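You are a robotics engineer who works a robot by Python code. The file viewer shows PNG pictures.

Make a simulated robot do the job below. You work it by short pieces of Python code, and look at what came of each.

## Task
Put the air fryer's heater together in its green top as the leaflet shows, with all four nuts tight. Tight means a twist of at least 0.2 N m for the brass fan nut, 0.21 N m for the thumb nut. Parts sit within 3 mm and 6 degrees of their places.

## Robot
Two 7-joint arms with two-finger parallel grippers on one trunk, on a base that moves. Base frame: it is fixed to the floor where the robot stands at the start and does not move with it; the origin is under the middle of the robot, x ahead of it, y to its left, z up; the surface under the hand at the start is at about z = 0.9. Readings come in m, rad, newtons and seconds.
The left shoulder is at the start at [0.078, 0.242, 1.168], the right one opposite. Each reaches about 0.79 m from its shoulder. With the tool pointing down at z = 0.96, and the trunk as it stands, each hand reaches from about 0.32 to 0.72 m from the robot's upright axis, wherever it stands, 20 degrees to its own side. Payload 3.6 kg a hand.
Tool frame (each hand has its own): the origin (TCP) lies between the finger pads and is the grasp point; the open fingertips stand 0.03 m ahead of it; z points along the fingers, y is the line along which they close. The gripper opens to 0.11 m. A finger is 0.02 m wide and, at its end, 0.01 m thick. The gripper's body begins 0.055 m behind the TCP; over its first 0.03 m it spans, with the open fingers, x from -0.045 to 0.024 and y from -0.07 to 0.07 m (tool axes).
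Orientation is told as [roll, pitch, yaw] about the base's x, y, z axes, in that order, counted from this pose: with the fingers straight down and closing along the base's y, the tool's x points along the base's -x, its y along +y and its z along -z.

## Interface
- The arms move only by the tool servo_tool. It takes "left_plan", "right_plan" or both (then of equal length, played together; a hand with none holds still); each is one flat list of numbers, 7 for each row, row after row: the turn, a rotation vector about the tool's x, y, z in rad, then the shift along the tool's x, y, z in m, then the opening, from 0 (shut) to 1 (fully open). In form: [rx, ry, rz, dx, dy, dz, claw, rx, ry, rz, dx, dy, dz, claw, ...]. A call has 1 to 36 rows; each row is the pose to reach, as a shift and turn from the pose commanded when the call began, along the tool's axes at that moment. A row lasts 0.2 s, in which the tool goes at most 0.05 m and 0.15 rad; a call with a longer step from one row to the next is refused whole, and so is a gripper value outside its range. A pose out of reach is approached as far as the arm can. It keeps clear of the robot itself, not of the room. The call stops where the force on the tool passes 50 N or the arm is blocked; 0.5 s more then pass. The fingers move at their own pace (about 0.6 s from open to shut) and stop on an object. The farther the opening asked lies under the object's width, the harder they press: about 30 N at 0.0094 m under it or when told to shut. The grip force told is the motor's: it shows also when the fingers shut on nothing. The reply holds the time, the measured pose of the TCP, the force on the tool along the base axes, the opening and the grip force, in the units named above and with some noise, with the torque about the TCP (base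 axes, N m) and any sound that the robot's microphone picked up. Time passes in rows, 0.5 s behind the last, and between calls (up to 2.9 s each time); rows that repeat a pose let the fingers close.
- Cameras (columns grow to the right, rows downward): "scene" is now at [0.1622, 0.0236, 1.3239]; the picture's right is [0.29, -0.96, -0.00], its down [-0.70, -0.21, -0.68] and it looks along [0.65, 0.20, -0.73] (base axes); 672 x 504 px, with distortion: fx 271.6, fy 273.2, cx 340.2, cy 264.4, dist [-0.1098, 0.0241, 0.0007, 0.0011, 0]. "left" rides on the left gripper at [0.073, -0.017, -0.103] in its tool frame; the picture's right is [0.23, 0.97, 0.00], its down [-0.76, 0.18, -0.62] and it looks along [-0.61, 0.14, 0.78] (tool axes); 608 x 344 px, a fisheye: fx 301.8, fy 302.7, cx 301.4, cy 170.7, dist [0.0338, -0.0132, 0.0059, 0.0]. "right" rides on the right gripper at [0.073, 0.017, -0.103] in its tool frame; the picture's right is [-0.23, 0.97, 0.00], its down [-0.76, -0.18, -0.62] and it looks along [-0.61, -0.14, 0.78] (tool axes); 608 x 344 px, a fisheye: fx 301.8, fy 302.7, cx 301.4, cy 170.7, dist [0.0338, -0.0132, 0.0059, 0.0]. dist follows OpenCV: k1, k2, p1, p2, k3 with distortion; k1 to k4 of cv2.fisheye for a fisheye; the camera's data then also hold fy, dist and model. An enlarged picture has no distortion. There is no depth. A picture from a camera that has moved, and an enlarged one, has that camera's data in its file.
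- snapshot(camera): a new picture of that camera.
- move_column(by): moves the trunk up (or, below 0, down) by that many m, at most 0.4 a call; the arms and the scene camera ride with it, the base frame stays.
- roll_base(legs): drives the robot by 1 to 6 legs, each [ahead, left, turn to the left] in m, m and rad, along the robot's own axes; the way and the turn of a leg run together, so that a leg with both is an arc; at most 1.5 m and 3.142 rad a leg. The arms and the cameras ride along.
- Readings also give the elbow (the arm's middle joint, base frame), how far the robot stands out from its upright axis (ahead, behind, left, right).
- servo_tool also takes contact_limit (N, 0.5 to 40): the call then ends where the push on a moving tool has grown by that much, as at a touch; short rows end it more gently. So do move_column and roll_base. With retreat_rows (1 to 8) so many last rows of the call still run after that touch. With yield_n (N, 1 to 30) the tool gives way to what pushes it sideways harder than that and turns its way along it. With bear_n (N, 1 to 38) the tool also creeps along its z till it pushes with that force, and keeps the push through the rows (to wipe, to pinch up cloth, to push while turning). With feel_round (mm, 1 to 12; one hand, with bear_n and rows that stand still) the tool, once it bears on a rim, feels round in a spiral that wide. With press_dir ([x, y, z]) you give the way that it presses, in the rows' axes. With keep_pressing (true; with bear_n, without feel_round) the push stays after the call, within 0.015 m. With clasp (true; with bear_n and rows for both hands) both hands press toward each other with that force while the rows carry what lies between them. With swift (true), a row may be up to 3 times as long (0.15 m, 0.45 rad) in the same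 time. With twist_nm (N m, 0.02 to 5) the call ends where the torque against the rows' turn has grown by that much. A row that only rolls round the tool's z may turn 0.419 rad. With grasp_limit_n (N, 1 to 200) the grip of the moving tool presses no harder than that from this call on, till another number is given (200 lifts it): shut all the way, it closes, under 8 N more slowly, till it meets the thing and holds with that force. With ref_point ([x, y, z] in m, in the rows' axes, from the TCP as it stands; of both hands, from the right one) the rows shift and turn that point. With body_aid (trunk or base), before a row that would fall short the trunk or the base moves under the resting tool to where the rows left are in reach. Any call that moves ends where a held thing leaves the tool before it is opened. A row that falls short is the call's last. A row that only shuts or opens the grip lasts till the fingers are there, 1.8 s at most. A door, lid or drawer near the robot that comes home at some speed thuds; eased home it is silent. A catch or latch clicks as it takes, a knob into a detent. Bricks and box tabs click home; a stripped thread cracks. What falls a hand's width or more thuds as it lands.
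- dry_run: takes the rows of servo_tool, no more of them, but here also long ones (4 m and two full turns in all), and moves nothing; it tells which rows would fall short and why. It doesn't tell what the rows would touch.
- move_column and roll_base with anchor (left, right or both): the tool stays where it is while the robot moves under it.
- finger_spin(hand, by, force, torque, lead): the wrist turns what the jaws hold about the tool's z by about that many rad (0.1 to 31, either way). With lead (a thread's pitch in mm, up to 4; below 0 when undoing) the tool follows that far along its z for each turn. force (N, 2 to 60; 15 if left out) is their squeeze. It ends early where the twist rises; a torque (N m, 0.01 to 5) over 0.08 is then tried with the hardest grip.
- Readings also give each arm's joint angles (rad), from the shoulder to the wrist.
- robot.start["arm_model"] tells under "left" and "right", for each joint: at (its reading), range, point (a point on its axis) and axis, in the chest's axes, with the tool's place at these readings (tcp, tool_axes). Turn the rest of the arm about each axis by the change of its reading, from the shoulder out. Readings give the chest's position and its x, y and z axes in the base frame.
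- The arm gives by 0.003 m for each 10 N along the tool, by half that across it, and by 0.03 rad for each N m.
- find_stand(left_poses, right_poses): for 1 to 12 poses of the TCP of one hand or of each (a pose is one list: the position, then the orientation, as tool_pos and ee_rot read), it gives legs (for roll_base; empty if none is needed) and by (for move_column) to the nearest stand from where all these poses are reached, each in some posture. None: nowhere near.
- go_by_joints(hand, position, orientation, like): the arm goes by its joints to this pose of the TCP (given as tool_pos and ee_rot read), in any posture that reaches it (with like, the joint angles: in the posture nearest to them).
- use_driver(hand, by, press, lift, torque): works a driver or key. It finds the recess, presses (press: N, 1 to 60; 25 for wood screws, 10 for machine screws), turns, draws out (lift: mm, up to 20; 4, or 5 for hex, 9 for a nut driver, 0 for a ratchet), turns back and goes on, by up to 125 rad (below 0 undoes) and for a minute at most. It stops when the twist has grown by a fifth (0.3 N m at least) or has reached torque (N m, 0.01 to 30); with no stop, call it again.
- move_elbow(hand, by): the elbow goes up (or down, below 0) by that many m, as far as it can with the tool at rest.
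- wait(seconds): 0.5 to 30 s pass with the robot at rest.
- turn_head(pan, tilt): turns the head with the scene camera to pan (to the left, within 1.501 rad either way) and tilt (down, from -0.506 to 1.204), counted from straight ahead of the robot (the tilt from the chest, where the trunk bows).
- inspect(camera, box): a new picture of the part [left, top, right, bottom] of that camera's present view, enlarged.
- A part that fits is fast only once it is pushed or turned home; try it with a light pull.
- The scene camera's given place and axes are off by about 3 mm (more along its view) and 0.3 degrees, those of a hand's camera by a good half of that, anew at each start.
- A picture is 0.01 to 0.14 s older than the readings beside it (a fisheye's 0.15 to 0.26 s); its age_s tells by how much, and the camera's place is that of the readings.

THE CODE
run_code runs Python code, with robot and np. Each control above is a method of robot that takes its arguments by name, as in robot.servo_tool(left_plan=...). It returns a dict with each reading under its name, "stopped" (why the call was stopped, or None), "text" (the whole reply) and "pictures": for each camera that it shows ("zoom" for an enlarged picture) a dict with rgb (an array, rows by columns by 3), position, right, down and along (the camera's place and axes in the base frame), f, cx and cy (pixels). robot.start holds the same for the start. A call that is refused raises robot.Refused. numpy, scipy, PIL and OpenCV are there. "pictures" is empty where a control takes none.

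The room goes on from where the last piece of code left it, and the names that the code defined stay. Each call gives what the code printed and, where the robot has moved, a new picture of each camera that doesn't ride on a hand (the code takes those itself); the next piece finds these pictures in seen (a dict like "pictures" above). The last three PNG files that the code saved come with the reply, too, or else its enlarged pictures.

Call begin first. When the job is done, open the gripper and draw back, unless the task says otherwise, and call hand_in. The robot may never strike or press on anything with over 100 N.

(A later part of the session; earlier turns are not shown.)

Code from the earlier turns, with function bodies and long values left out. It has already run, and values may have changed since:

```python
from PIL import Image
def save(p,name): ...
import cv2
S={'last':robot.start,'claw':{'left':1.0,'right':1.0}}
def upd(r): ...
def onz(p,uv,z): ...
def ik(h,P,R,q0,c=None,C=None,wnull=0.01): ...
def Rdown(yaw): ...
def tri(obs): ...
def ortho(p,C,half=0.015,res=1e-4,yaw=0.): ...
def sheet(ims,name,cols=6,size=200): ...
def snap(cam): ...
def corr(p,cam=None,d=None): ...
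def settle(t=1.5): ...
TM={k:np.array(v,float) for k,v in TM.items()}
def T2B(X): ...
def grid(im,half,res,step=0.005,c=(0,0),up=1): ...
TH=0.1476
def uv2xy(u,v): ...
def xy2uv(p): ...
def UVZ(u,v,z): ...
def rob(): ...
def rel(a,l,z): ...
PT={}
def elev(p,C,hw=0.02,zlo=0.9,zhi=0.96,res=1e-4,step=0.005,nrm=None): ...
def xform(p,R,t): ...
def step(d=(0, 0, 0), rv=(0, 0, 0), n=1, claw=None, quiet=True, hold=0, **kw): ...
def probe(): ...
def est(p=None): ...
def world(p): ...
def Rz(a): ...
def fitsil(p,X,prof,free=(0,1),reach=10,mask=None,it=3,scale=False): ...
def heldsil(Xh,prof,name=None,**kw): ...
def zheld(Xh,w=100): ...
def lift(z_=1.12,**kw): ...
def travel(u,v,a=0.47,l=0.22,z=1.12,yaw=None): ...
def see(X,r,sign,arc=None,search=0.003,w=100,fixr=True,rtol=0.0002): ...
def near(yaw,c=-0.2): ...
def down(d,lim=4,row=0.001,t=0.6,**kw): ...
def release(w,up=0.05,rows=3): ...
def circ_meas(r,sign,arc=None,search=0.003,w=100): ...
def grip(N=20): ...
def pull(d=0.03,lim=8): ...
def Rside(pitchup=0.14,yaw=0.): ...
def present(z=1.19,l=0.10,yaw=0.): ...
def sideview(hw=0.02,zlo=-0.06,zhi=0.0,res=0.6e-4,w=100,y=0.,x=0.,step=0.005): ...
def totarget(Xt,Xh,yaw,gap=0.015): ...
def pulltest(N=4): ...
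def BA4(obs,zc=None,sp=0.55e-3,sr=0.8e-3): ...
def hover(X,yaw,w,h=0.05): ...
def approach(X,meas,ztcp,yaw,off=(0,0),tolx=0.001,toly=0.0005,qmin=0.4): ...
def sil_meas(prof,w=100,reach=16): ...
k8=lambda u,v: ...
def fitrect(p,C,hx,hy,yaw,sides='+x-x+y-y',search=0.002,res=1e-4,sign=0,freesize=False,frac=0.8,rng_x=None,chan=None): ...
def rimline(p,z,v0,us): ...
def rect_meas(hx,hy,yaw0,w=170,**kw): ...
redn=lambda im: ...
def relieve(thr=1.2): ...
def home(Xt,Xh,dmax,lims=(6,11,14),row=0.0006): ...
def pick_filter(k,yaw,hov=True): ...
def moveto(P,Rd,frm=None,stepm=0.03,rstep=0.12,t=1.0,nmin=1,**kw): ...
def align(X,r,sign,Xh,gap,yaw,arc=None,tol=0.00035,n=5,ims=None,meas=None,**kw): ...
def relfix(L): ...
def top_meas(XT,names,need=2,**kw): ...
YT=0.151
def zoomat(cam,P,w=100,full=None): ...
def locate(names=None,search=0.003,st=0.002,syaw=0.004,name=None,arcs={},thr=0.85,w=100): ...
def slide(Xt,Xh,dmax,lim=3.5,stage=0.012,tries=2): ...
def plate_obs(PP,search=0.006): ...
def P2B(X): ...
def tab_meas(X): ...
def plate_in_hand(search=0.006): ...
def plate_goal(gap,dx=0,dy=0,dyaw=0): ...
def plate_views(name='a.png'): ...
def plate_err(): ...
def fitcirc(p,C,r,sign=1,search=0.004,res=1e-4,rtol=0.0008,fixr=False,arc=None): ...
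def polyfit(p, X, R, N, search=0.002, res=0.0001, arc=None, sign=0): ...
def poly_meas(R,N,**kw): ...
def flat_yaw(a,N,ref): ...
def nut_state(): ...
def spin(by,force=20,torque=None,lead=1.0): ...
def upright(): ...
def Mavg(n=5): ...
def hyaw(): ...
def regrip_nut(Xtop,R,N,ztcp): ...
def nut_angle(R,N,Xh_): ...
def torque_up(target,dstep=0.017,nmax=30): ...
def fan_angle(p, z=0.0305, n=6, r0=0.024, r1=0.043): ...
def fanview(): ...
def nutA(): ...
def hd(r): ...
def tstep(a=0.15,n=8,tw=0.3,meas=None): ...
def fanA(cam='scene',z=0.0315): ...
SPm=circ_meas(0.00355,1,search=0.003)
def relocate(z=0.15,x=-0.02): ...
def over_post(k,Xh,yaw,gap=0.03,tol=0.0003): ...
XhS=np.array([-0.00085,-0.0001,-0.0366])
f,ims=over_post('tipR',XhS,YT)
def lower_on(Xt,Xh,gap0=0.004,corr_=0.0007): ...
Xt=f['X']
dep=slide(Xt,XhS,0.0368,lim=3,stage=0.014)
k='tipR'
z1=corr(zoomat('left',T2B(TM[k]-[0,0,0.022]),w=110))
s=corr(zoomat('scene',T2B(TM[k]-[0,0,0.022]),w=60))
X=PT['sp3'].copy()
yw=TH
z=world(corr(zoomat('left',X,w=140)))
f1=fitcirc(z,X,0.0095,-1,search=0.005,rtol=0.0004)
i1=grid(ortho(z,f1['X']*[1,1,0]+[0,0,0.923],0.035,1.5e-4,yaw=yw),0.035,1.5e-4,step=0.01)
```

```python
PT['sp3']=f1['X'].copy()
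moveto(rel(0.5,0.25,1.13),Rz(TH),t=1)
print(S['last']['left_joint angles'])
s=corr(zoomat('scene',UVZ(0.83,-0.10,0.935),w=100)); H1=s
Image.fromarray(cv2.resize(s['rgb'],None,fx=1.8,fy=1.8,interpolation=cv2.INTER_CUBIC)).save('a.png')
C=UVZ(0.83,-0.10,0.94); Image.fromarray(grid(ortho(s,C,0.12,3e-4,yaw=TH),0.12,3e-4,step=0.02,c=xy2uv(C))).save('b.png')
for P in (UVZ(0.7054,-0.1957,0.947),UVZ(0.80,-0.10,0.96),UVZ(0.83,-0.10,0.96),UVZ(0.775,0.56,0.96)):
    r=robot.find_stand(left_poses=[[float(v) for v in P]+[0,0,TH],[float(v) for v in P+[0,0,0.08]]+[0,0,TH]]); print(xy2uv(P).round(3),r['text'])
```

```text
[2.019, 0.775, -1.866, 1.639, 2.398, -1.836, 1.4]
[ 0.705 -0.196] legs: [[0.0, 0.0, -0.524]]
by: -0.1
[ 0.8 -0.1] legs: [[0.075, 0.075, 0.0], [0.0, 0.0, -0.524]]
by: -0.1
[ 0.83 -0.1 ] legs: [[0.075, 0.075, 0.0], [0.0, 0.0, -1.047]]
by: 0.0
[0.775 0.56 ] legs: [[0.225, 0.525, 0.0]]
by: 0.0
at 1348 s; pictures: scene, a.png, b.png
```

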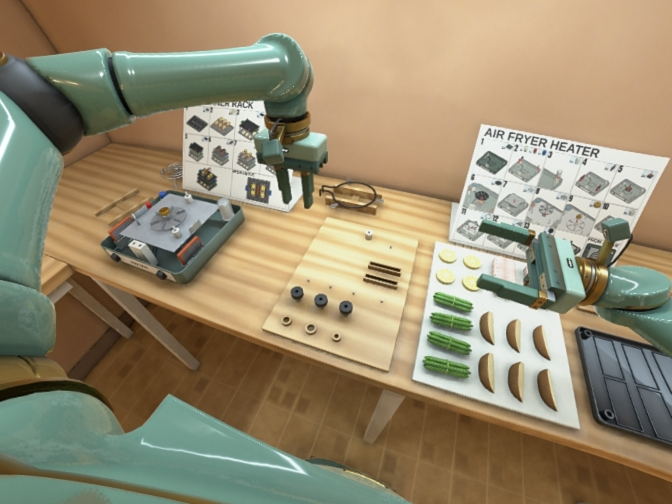

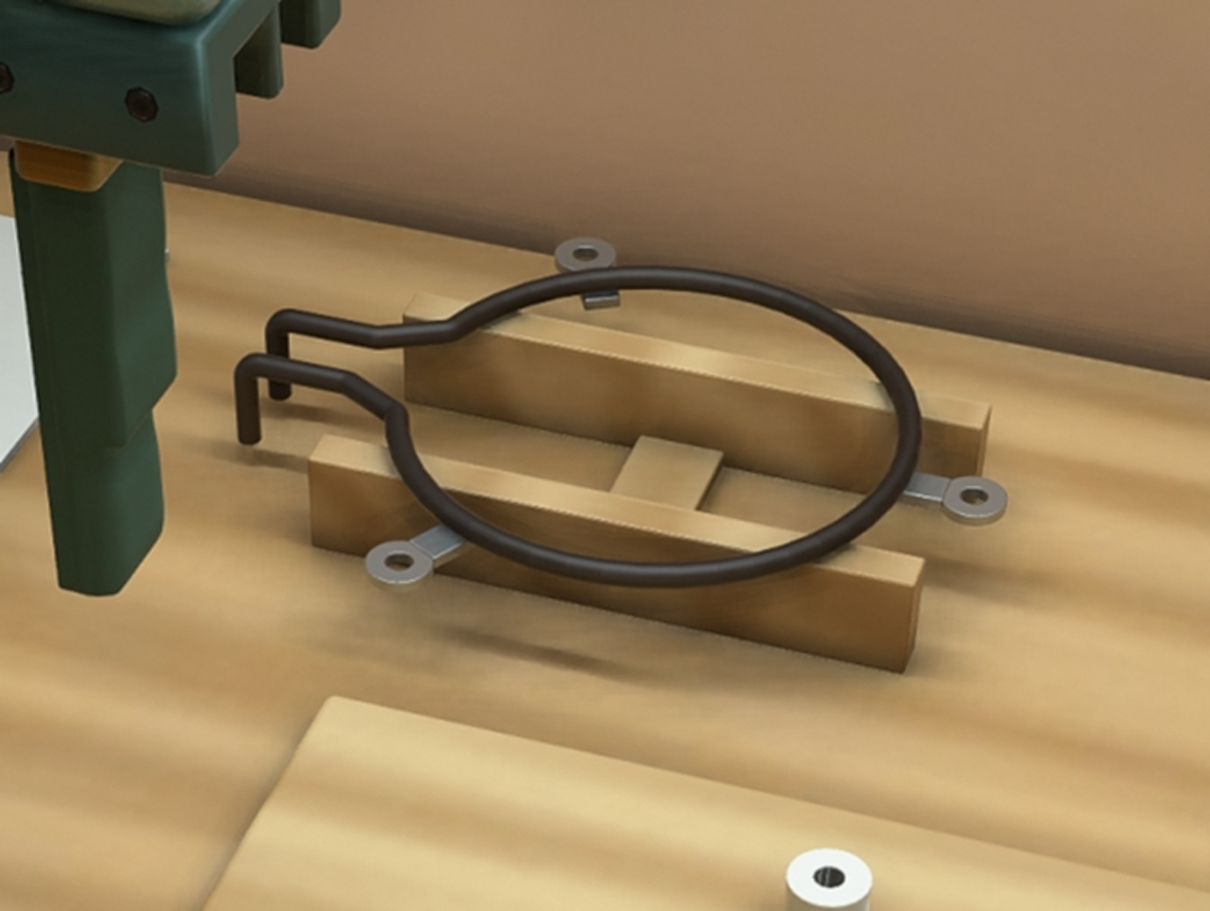

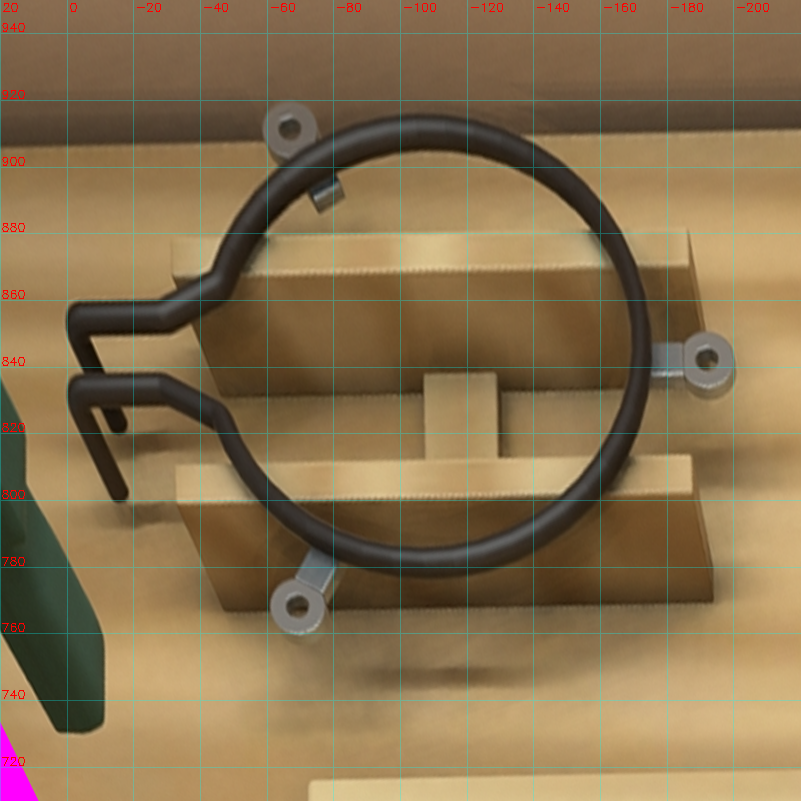

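```python
for P in (UVZ(0.86,-0.10,0.96),UVZ(0.95,0.1,0.96),UVZ(1.05,0.1,0.96),UVZ(1.3,0.1,0.96)):
    for h in ('left','right'):
        r=robot.find_stand(**{h+'_poses':[[float(v) for v in P]+[0,0,TH]]}); print(h,xy2uv(P).round(3),r['text'].replace('\n',' '))
r=upd(robot.turn_head(pan=-0.1,tilt=1.2)); settle(0.5)
s=corr(snap('scene'),'scene')
x,y,h=rob(); C=np.array([x+0.15,y,0.0])
ims=[]
for zz in (0.0,0.25):
    C[2]=zz; ims.append(grid(ortho(s,C,0.6,1.5e-3,yaw=TH),0.6,1.5e-3,step=0.1,c=xy2uv(C)))
sheet(ims,'a.png',cols=2,size=800)
```

```text
left [ 0.86 -0.1 ] legs: [[0.075, 0.15, 0.0], [0.0, 0.0, -1.047]] by: -0.1
right [ 0.86 -0.1 ] legs: [[0.15, 0.225, 0.0], [0.0, 0.0, 1.047]] by: 0.0
left [0.95 0.1 ] legs: [[0.15, 0.3, 0.0], [0.0, 0.0, -1.047]] by: 0.0
right [0.95 0.1 ] legs: [[0.15, 0.45, 0.0], [0.0, 0.0, 1.047]] by: 0.0
left [1.05 0.1 ] legs: None by: None
right [1.05 0.1 ] legs: None by: None
left [1.3 0.1] legs: None by: None
right [1.3 0.1] legs: None by: None
at 1350 s; pictures: scene, a.png
```

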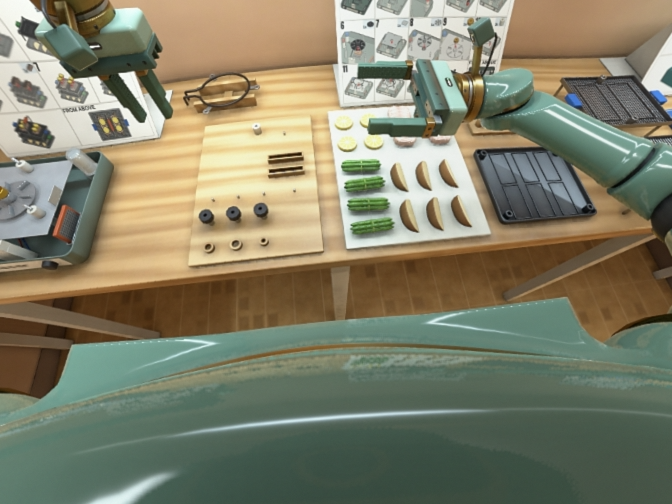

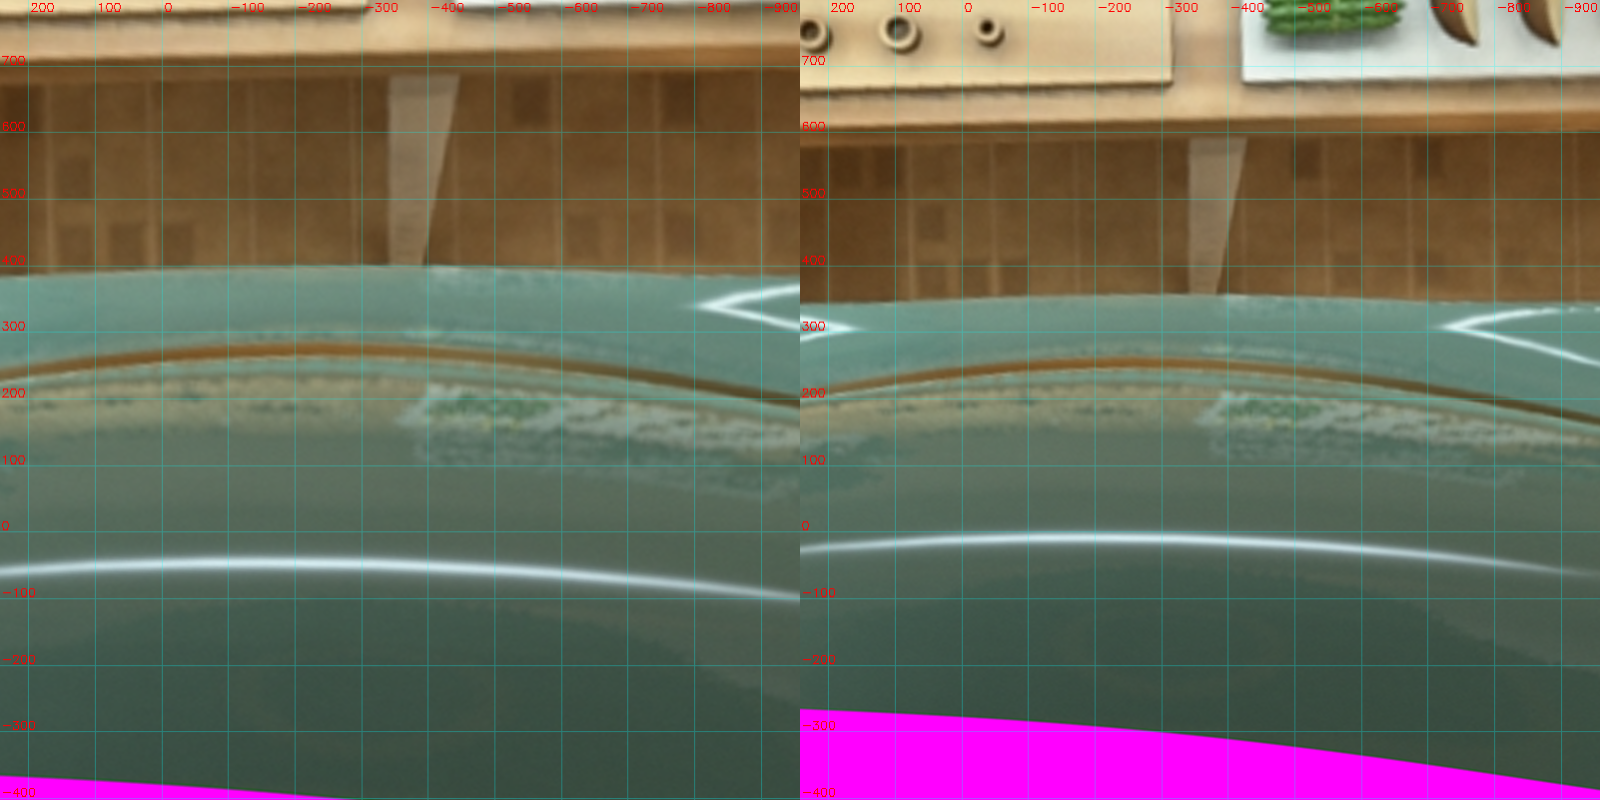

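```python
upd(robot.turn_head(pan=0.45,tilt=0.8))
def drive2(u,v,**kw):
    x,y,h=rob(); d=uv2xy(u,v)-[x,y]; t0=S['last']['time_s']
    r=upd(robot.roll_base(legs=[[float(d[0]*np.cos(h)+d[1]*np.sin(h)),float(-d[0]*np.sin(h)+d[1]*np.cos(h)),0.]],**kw))
    print('drive ->',xy2uv(rob()).round(4),round(rob()[2]-TH,3),'dist %.3f took %.1f'%(np.linalg.norm(d),r['time_s']-t0),r['stopped'],hd(r)); return r
def turn(hrel):
    t0=S['last']['time_s']; r=upd(robot.roll_base(legs=[[0,0,float(TH+hrel-rob()[2])]]))
    print('turn ->',xy2uv(rob()).round(4),round(rob()[2]-TH,3),'took %.1f'%(r['time_s']-t0),r['stopped'],hd(r)); return r
moveto(rel(0.47,0.22,1.15),Rz(TH),t=0)
drive2(0.04,-0.06); turn(-0.6); r=drive2(0.11,-0.07)
if not r['stopped']:
    X=PT['sp3'].copy(); yw=TH-0.6
    hover(X,yw,0.034,h=0.06); print(S['last']['left_joint angles'])
    Xh,ims=approach(X,SPm,0.947,yw,tolx=0.0008,toly=0.0005,qmin=0.6)
    sheet(ims,'a.png',size=250)
```

```text
drive -> [ 0.0403 -0.0618] 0.003 dist 0.276 took 2.4 None []
turn -> [ 0.0399 -0.0596] -0.611 took 2.2 None []
drive -> [ 0.1109 -0.0733] -0.607 dist 0.071 took 1.7 None []
[1.672, 0.613, -1.827, 1.318, 2.108, -1.58, 1.171]
 approach err [ -1.54  -0.18 -45.  ] q 1.00
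 approach err [ 1.38 -0.53  1.28] q 0.97
 approach err [ 0.21  0.59 -0.03] q 0.98
 approach err [-0.37 -0.44  0.39] q 0.97
part top in hand [ -0.37  -0.46 -16.11] uv [ 0.7047 -0.1949]
at 1369 s; pictures: scene, a.png
```

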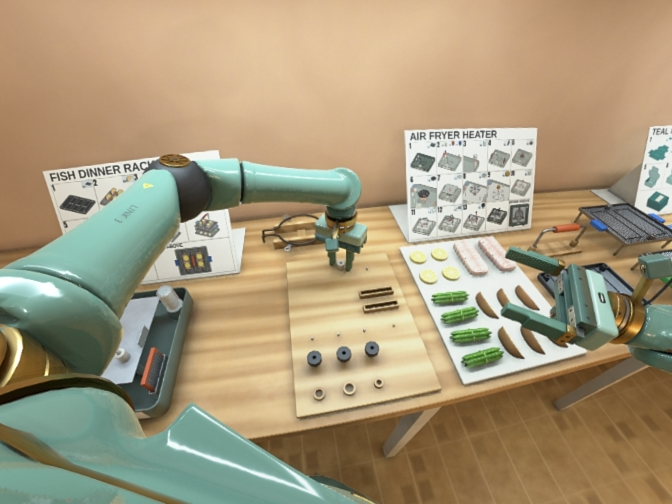

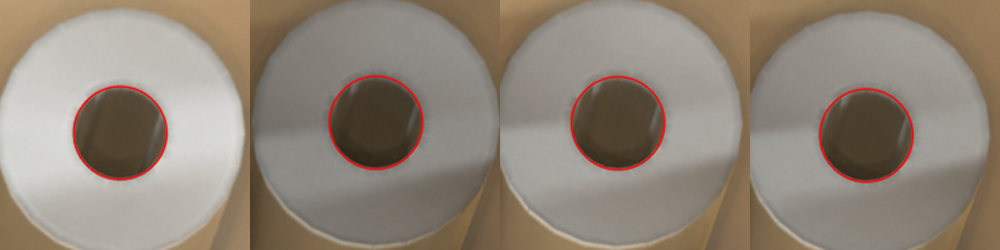

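```python
grip(20); r=pull(0.02); lift(1.12); present()
sv=sideview(0.02,-0.05,-0.02,0.6e-4); print(S['side']['position'])
zp=zheld([0,0,-0.016]); f=fitcirc(zp,[0,0,-0.016],0.00355,1,search=0.003,rtol=0.0003); print(f['X'],f['r'],f['score'])
sheet([sv,f['vis']],'a.png',cols=2,size=650)
H2=corr(zoomat('scene',UVZ(0.86,-0.09,0.925),w=100)); save(H2,'b.png')
```

```text
grip w 0.0176 N 17.6 F [-0.7, 0.02, 1.45] M [0.0, 0.04, -0.01]
lift None [] w 0.0176 F [0.12, -0.13, -0.55] M [0.0, -0.02, 0.01]
[-0.00769743 -0.30830746  0.00870058]
[-0.00079501 -0.00022589 -0.016     ] 0.0035427374399924433 0.9835215871131501
at 1379 s; pictures: scene, a.png, b.png
```

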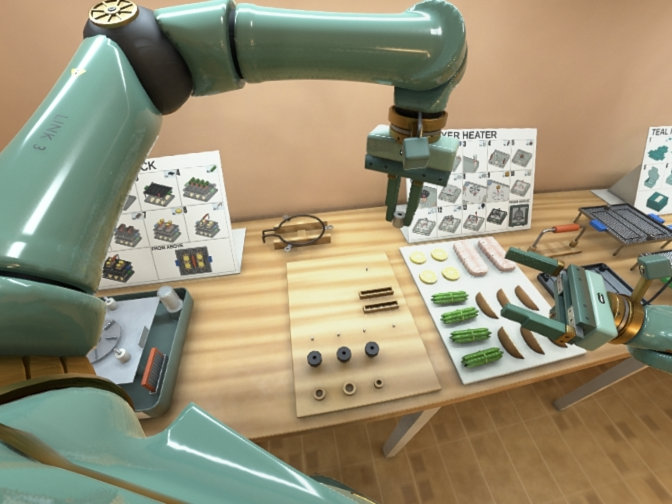

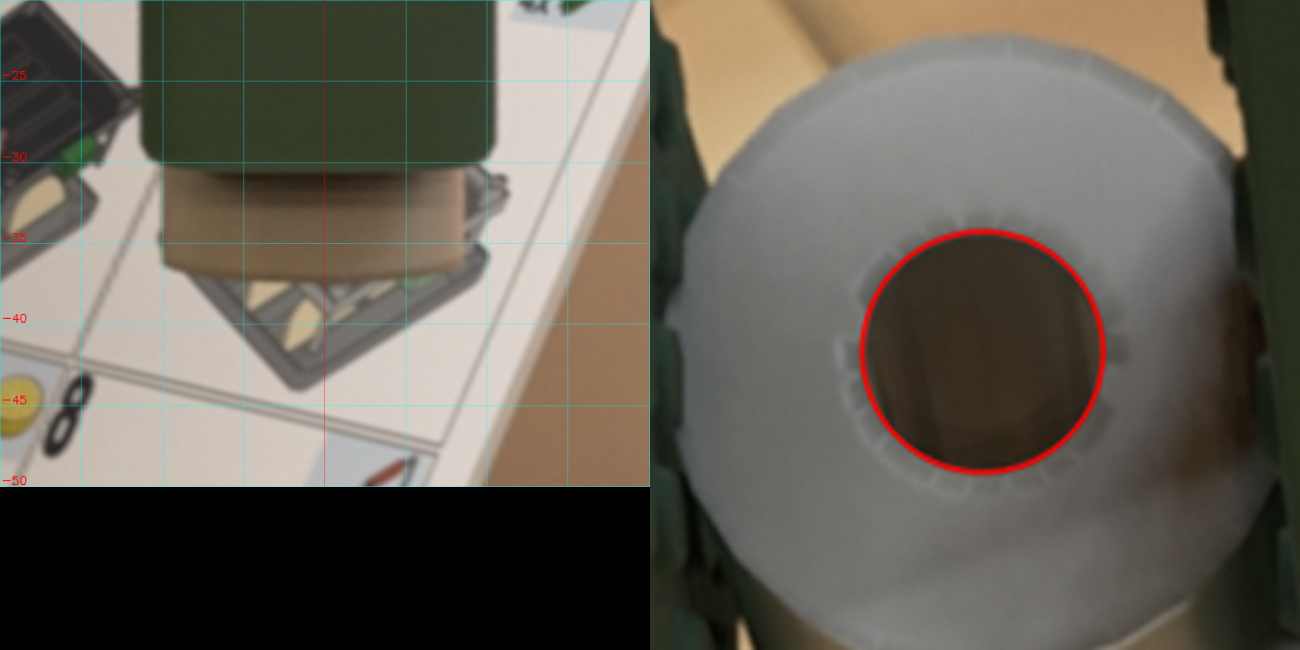

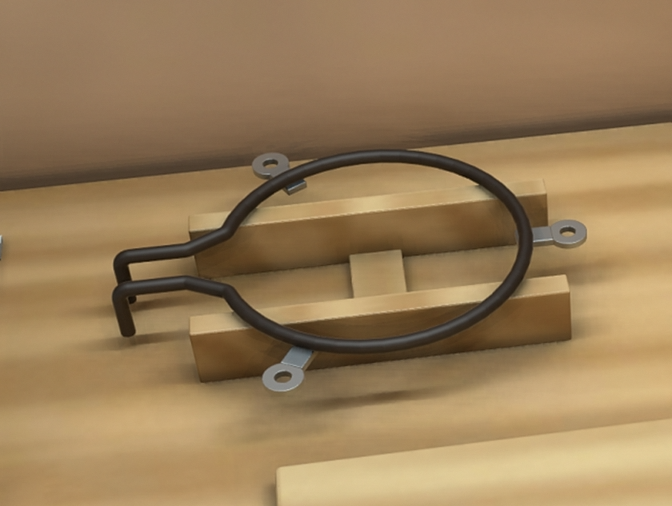

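```python
XhS=np.array([-0.0002,-0.0001,-0.0367])
moveto(rel(0.47,0.22,1.15),Rz(rob()[2]),t=0)
drive2(0.03,-0.03); turn(0); drive2(0.0,0.16)
f,ims=over_post('tipL',XhS,YT,tol=0.0005)
sheet(ims+[f['pic']['rgb']],'a.png',size=280)
```

```text
drive -> [ 0.0255 -0.0294] -0.609 dist 0.092 took 1.6 None []
turn -> [ 0.0286 -0.0303] 0.01 took 2.2 None []
drive -> [-0.0007  0.1577] 0.005 dist 0.192 took 2.3 None []
 align err mm [-1.31  0.93  0.27] score 0.97 tilt [-3.  0.  5.]
 align err mm [-0.25  0.3  -0.33] score 1.00 tilt [-2.  1.  5.]
ok True tip in T [-42.1  73.7  52. ]
at 1392 s; pictures: scene, a.png
```

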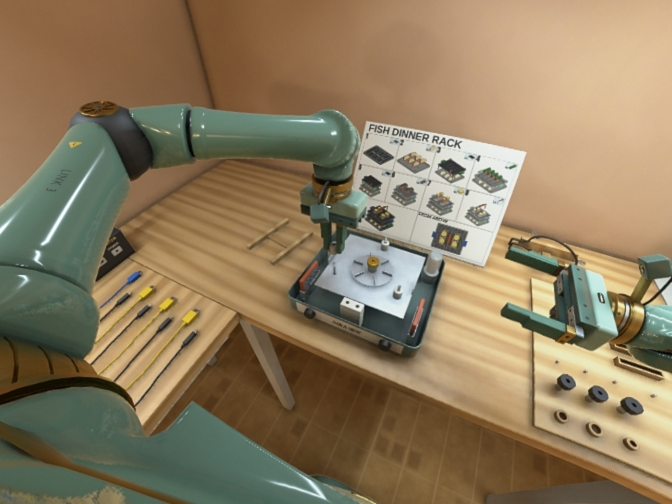

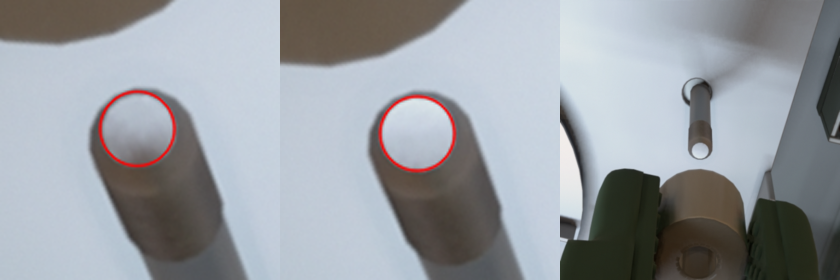

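```python
Xt=f['X']; lower_on(Xt,XhS)
dep=slide(Xt,XhS,0.0368,lim=3,stage=0.014); print(dep)
if dep>0.034:
    release(0.029,up=0.06); moveto(T2B([-0.07,0,0.19]),Rz(YT),t=1.5,claw=1.0)
    p=corr(snap('left'),'left'); Image.fromarray(cv2.resize(p['rgb'],None,fx=2,fy=2,interpolation=cv2.INTER_CUBIC)).save('b.png')
s=corr(zoomat('scene',T2B([-0.02,0,0.02]),w=150)); Image.fromarray(cv2.resize(s['rgb'],None,fx=1.6,fy=1.6,interpolation=cv2.INTER_CUBIC)).save('a.png')
```

```text
off [ 0.43 -0.25 -3.67] None
down: stop= stopped in row 10 (left hand): the force on the tool changed by as much as was asked; the commanded pose now lies on the row's line, as far along as the tool got [] | z 1.0347 F [1.5, 0.22, -0.28] M [-0.02, -0.02, 0.01] w 0.0176
 depth 0.0025
 relieve [1.5 0.2 0. ] -> [-0.05, -0.62, -0.16]
down: stop= None [] | z 1.0197 F [0.56, -0.76, 0.12] M [-0.02, -0.03, 0.03] w 0.0176
 depth 0.0175
down: stop= stopped in row 14 (left hand): the force on the tool changed by as much as was asked; the commanded pose now lies on the row's line, as far along as the tool got [] | z 1.0076 F [1.65, 0.17, -0.34] M [-0.03, 0.0, -0.02] w 0.0176
 depth 0.0296
 relieve [1.6 0.2 0. ] -> [0.44, -1.17, 0.5]
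down: stop= stopped in row 8 (left hand): the force on the tool changed by as much as was asked; the commanded pose now lies on the row's line, as far along as the tool got [] | z 1.0014 F [0.58, -0.02, 1.55] M [0.05, 0.01, 0.02] w 0.0176
 depth 0.0358
0.0358298897060636
released None 0.0288 []
at 1417 s; pictures: scene, b.png, a.png
```

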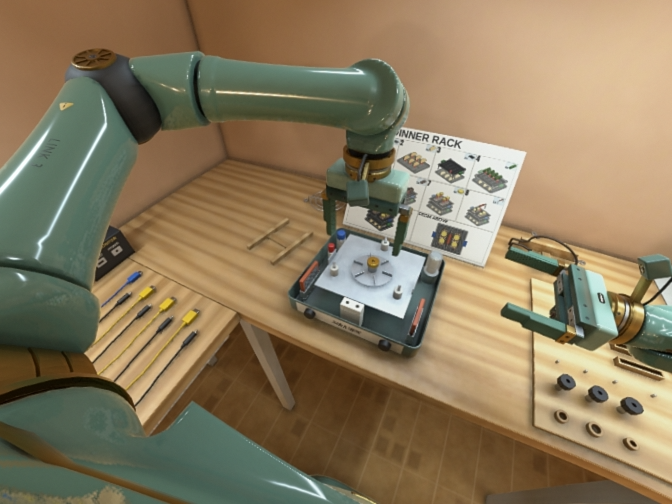

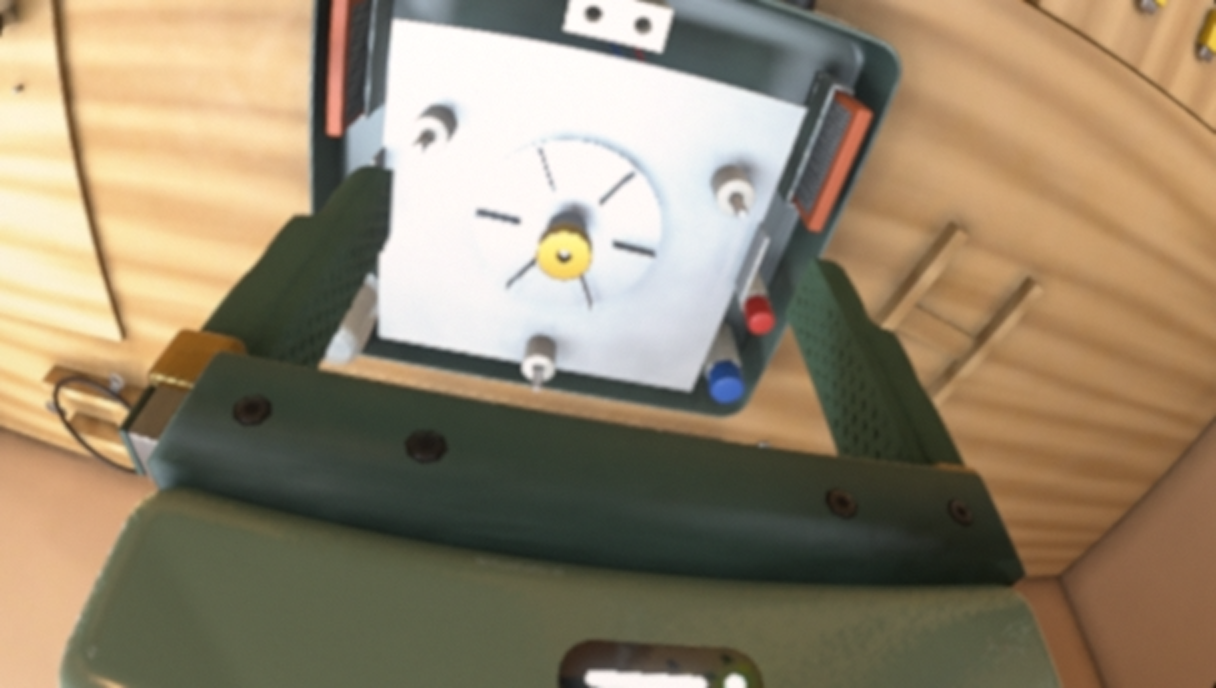

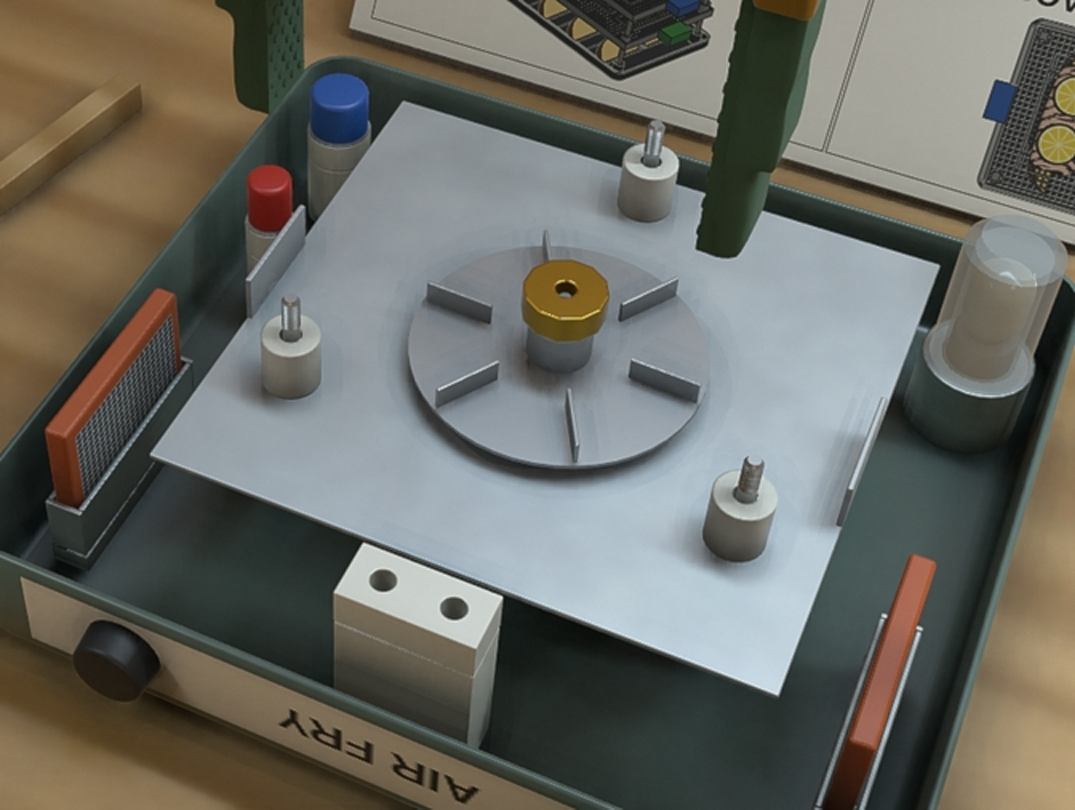

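```python
L=locate(['tipL','tipR','tL','tR','tipB'],search=0.004,st=0.005,syaw=0.01,thr=0.5); i0=list(S['lims'])
moveto(rel(0.477,0.12,1.19),Rz(rob()[2]-np.pi/2),t=1.5,stepm=0.04,claw=0.03/0.11)
print(S['last']['left_joint angles'],S['last']['left_grip_width'])
Rh,th=est(); z=corr(zoomat('right',th+Rh@[0,0,-0.01],w=130)); q=xform(z,Rh,th); print(q['position'])
sv=elev(q,[0,0,0],0.045,-0.04,0.02,0.8e-4,nrm=[-1,0]); Image.fromarray(sv).save('a.png'); sheet(i0,'b.png',size=200)
```

```text
locate ['tipL', 'tipR', 'tL', 'tR', 'tipB'] t [0.484  0.3907 0.9482] shift mm [ 0.9   0.02 -0.29] sdz 0.07 tilt/yaw mrad [ 1.4 -1.8  0.5] maxres 0.05
[1.895, 0.478, -1.491, 1.602, 2.553, -2.182, 0.344] 0.0299
Traceback (most recent call last):
  File "code155", line 5, in <module>
    Rh,th=est(); z=corr(zoomat('right',th+Rh@[0,0,-0.01],w=130)); q=xform(z,Rh,th); print(q['position'])
                   ~~~~^^^^^^^^^^^^^^^^^^^^^^^^^^^^^^^^^^^^^^^^^
  File "code19", line 7, in corr
    cam=cam or p['cam']; d=CAL[cam] if d is None else d
               ~^^^^^^^
TypeError: 'NoneType' object is not subscriptable
at 1422 s; pictures: scene, 2676_zoom.png, 2677_zoom.png, 2678_zoom.png
```

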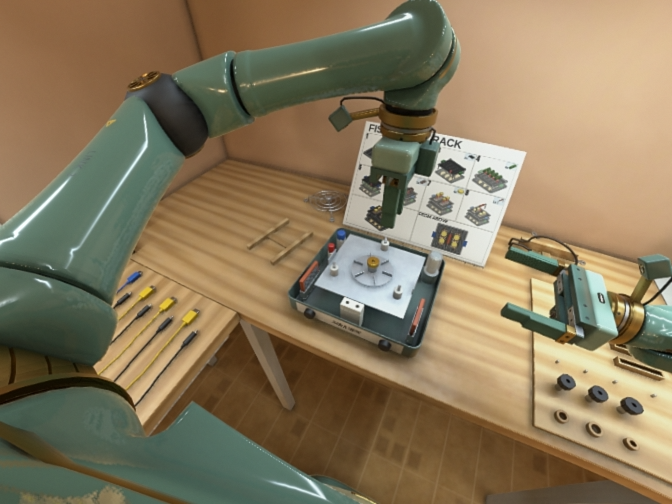

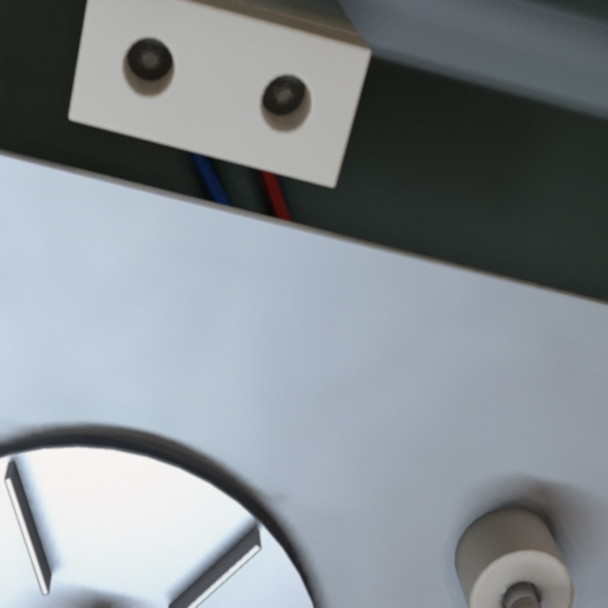

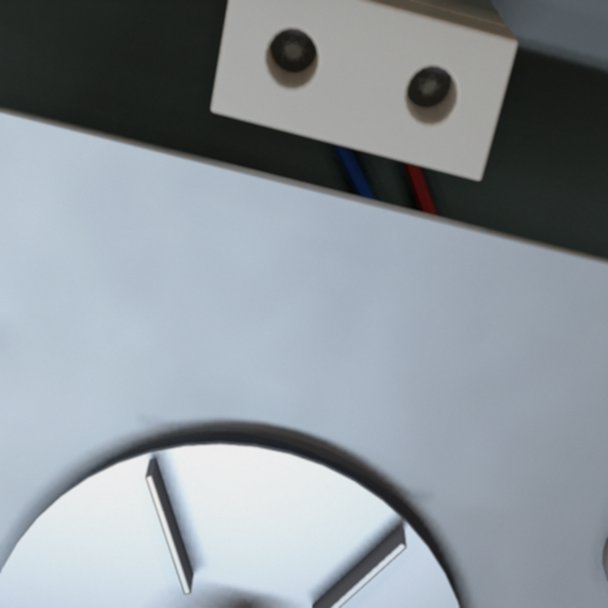

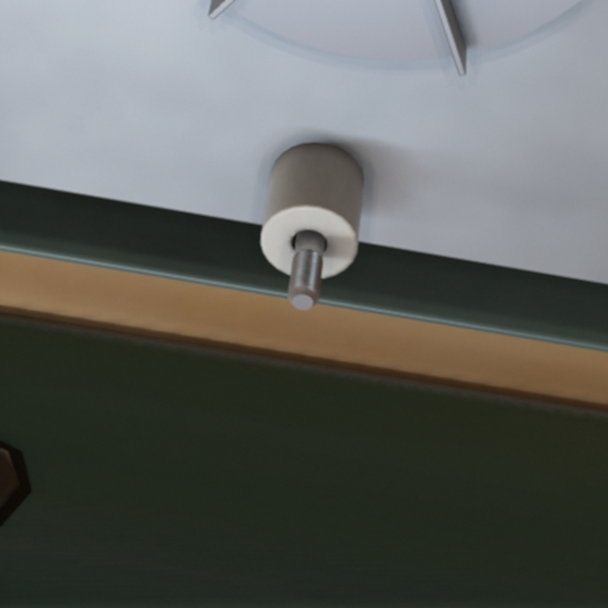

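```python
moveto(rel(0.477,0.10,1.155),Rz(rob()[2]-np.pi/2),t=1.5)
Rh,th=est(); z=corr(zoomat('right',th+Rh@[0,0,-0.015],w=110)); q=xform(z,Rh,th); print(q['position'])
sv=elev(q,[0,0,0],0.045,-0.04,0.02,0.8e-4,nrm=[-1,0]); Image.fromarray(sv).save('a.png')
G1=corr(zoomat('scene',UVZ(0.78,0.56,0.92),w=80)); save(G1,'b.png')
```

```text
[0.30505819 0.00195779 0.04288307]
at 1424 s; pictures: scene, a.png, b.png
```

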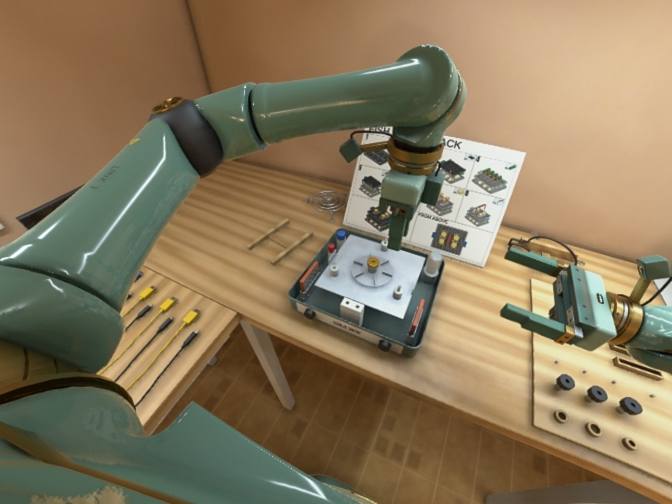

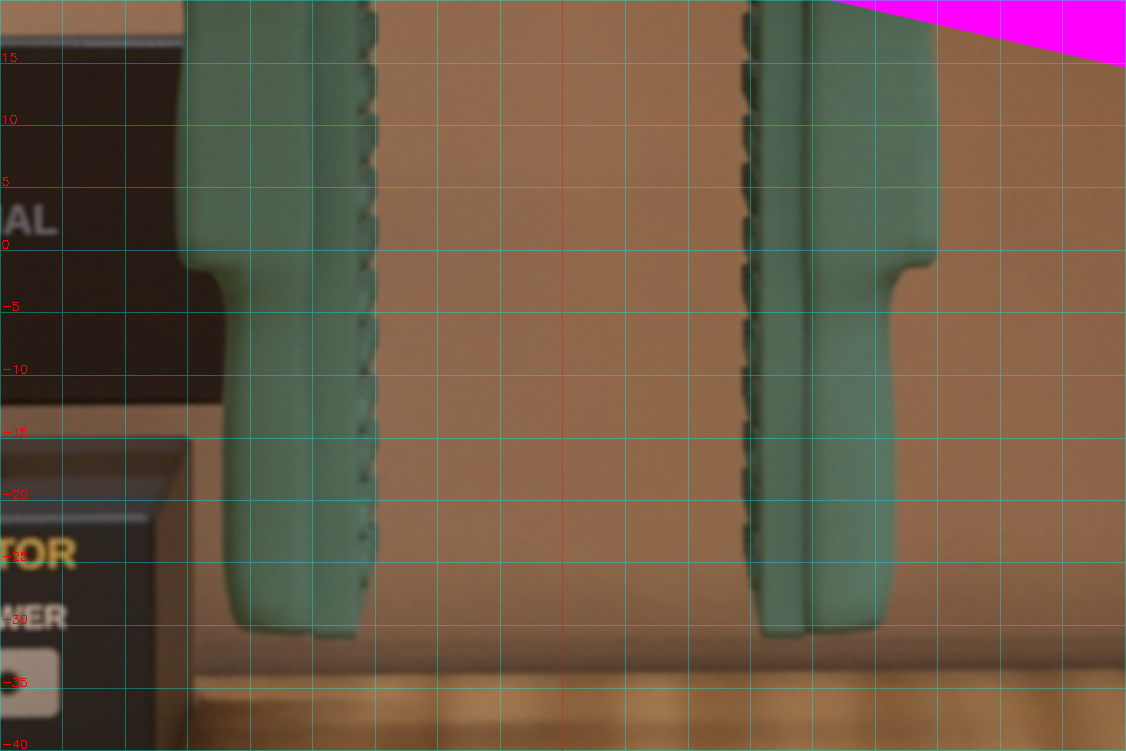

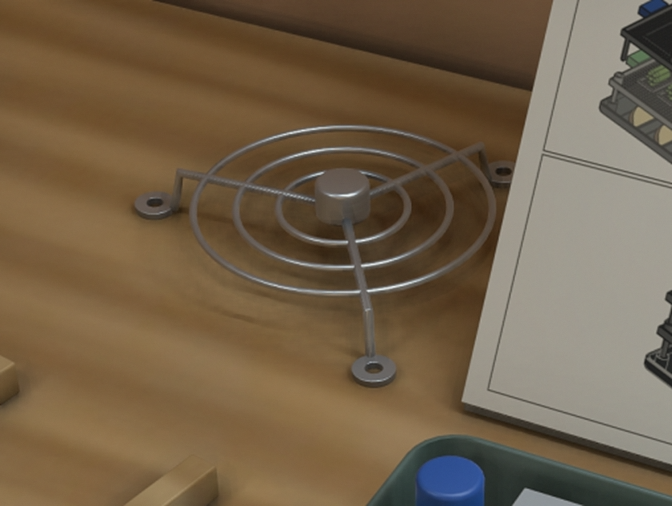

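```python
p1={'eN':(399,562),'eF':(585,254),'eR':(974,497),'legN':(250,441),'legF':(281,396),'railN':(323,435),'railN2':(924,559)}
p2={'eN':(283,377),'eF':(270,162),'eR':(568,231),'legN':(129,334),'railN2':(569,276)}
HP={}
for k in p2:
    X,e=tri([(H1,(np.array(p1[k])+.5)/1.8-.5),(H2,np.array(p2[k],float))]); HP[k]=X; print(k,xy2uv(X).round(4),X[2].round(4),e)
print(np.linalg.norm(HP['eN']-HP['eF']),np.linalg.norm(HP['eN']-HP['eR']),np.linalg.norm(HP['eR']-HP['eF']))
print('wall',xy2uv(onz(H2,np.array([[20,188.],[660,124.]]),0.9).T))
moveto(rel(0.47,0.22,1.15),Rz(rob()[2]-0.8),t=0)
drive2(0.04,-0.03); turn(-0.7); r=drive2(0.12,-0.04)
if not r['stopped']: r=drive2(0.17,-0.04)
upd(robot.turn_head(pan=0.6,tilt=0.7))
```

```text
eN [ 0.7821 -0.0635] 0.9285 [0.16, 0.16]
eF [ 0.9291 -0.0611] 0.9287 [0.13, 0.13]
eR [ 0.8571 -0.1895] 0.9291 [0.02, 0.02]
legN [0.8434 0.0036] 0.9075 [0.25, 0.25]
railN2 [ 0.8224 -0.1854] 0.9328 [0.35, 0.35]
0.14701563661540923 0.14663628527110603 0.1471763235162459
wall [[ 0.96727586  0.97211168]
 [ 0.06051932 -0.25061507]]
drive -> [ 0.0372 -0.0276] 0.008 dist 0.192 took 2.1 None []
turn -> [ 0.0425 -0.0255] -0.705 took 2.3 None []
drive -> [ 0.1181 -0.0391] -0.702 dist 0.079 took 2.1 None []
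drive -> [ 0.1711 -0.0404] -0.693 dist 0.052 took 1.7 None []
at 1435 s; pictures: scene
```

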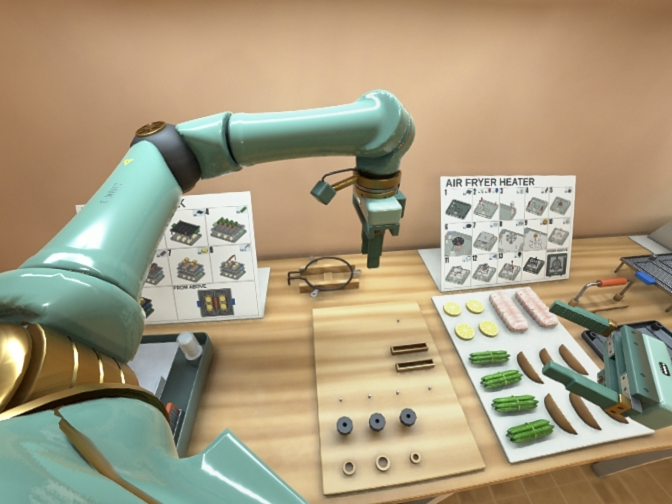

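```python
HC=(HP['eN']+HP['eF']+HP['eR'])/3; d=HP['eR']-HC; YH=np.arctan2(d[1],d[0]); print(xy2uv(HC),np.degrees(YH-TH))
def H2B(x,y,z): return np.r_[(HC+Rz(YH)@[x,y,0])[:2],z]
q=np.array(S['last']['left_joint angles'])
for P in (H2B(-0.05,0,1.12),H2B(0,0,1.05),H2B(0,0,0.955)):
    q,e,m=ik('left',P,Rdown(YH),q); print(q.round(2),round(e,4),round(m,2))
moveto(H2B(-0.05,0,1.14),Rz(YH),t=0,claw=0.09/0.11); moveto(H2B(-0.07,0,1.11),Rz(YH),t=1.5); print(S['last']['left_joint angles'])
p=corr(snap('left'),'left'); Image.fromarray(cv2.resize(p['rgb'],None,fx=2,fy=2,interpolation=cv2.INTER_CUBIC)).save('b.png')
z=world(corr(zoomat('left',H2B(-0.02,0,0.93),w=260))); Image.fromarray(grid(ortho(z,H2B(0,0,0.936),0.12,2.5e-4,yaw=YH),0.12,2.5e-4,step=0.01)).save('a.png')
```

```text
[ 0.85610088 -0.1046893 ] -89.29426828188323
[ 1.72  0.97 -1.48  1.27  2.29 -2.12  0.17] 0.0 0.57
[ 1.5   0.82 -1.33  1.16  2.09 -2.01  0.12] 0.0 0.78
[ 1.24  0.75 -1.15  1.08  1.83 -1.85 -0.01] 0.0 1.01
[1.71, 1.037, -1.499, 1.328, 2.274, -2.079, 0.138]
at 1440 s; pictures: scene, b.png, a.png
```

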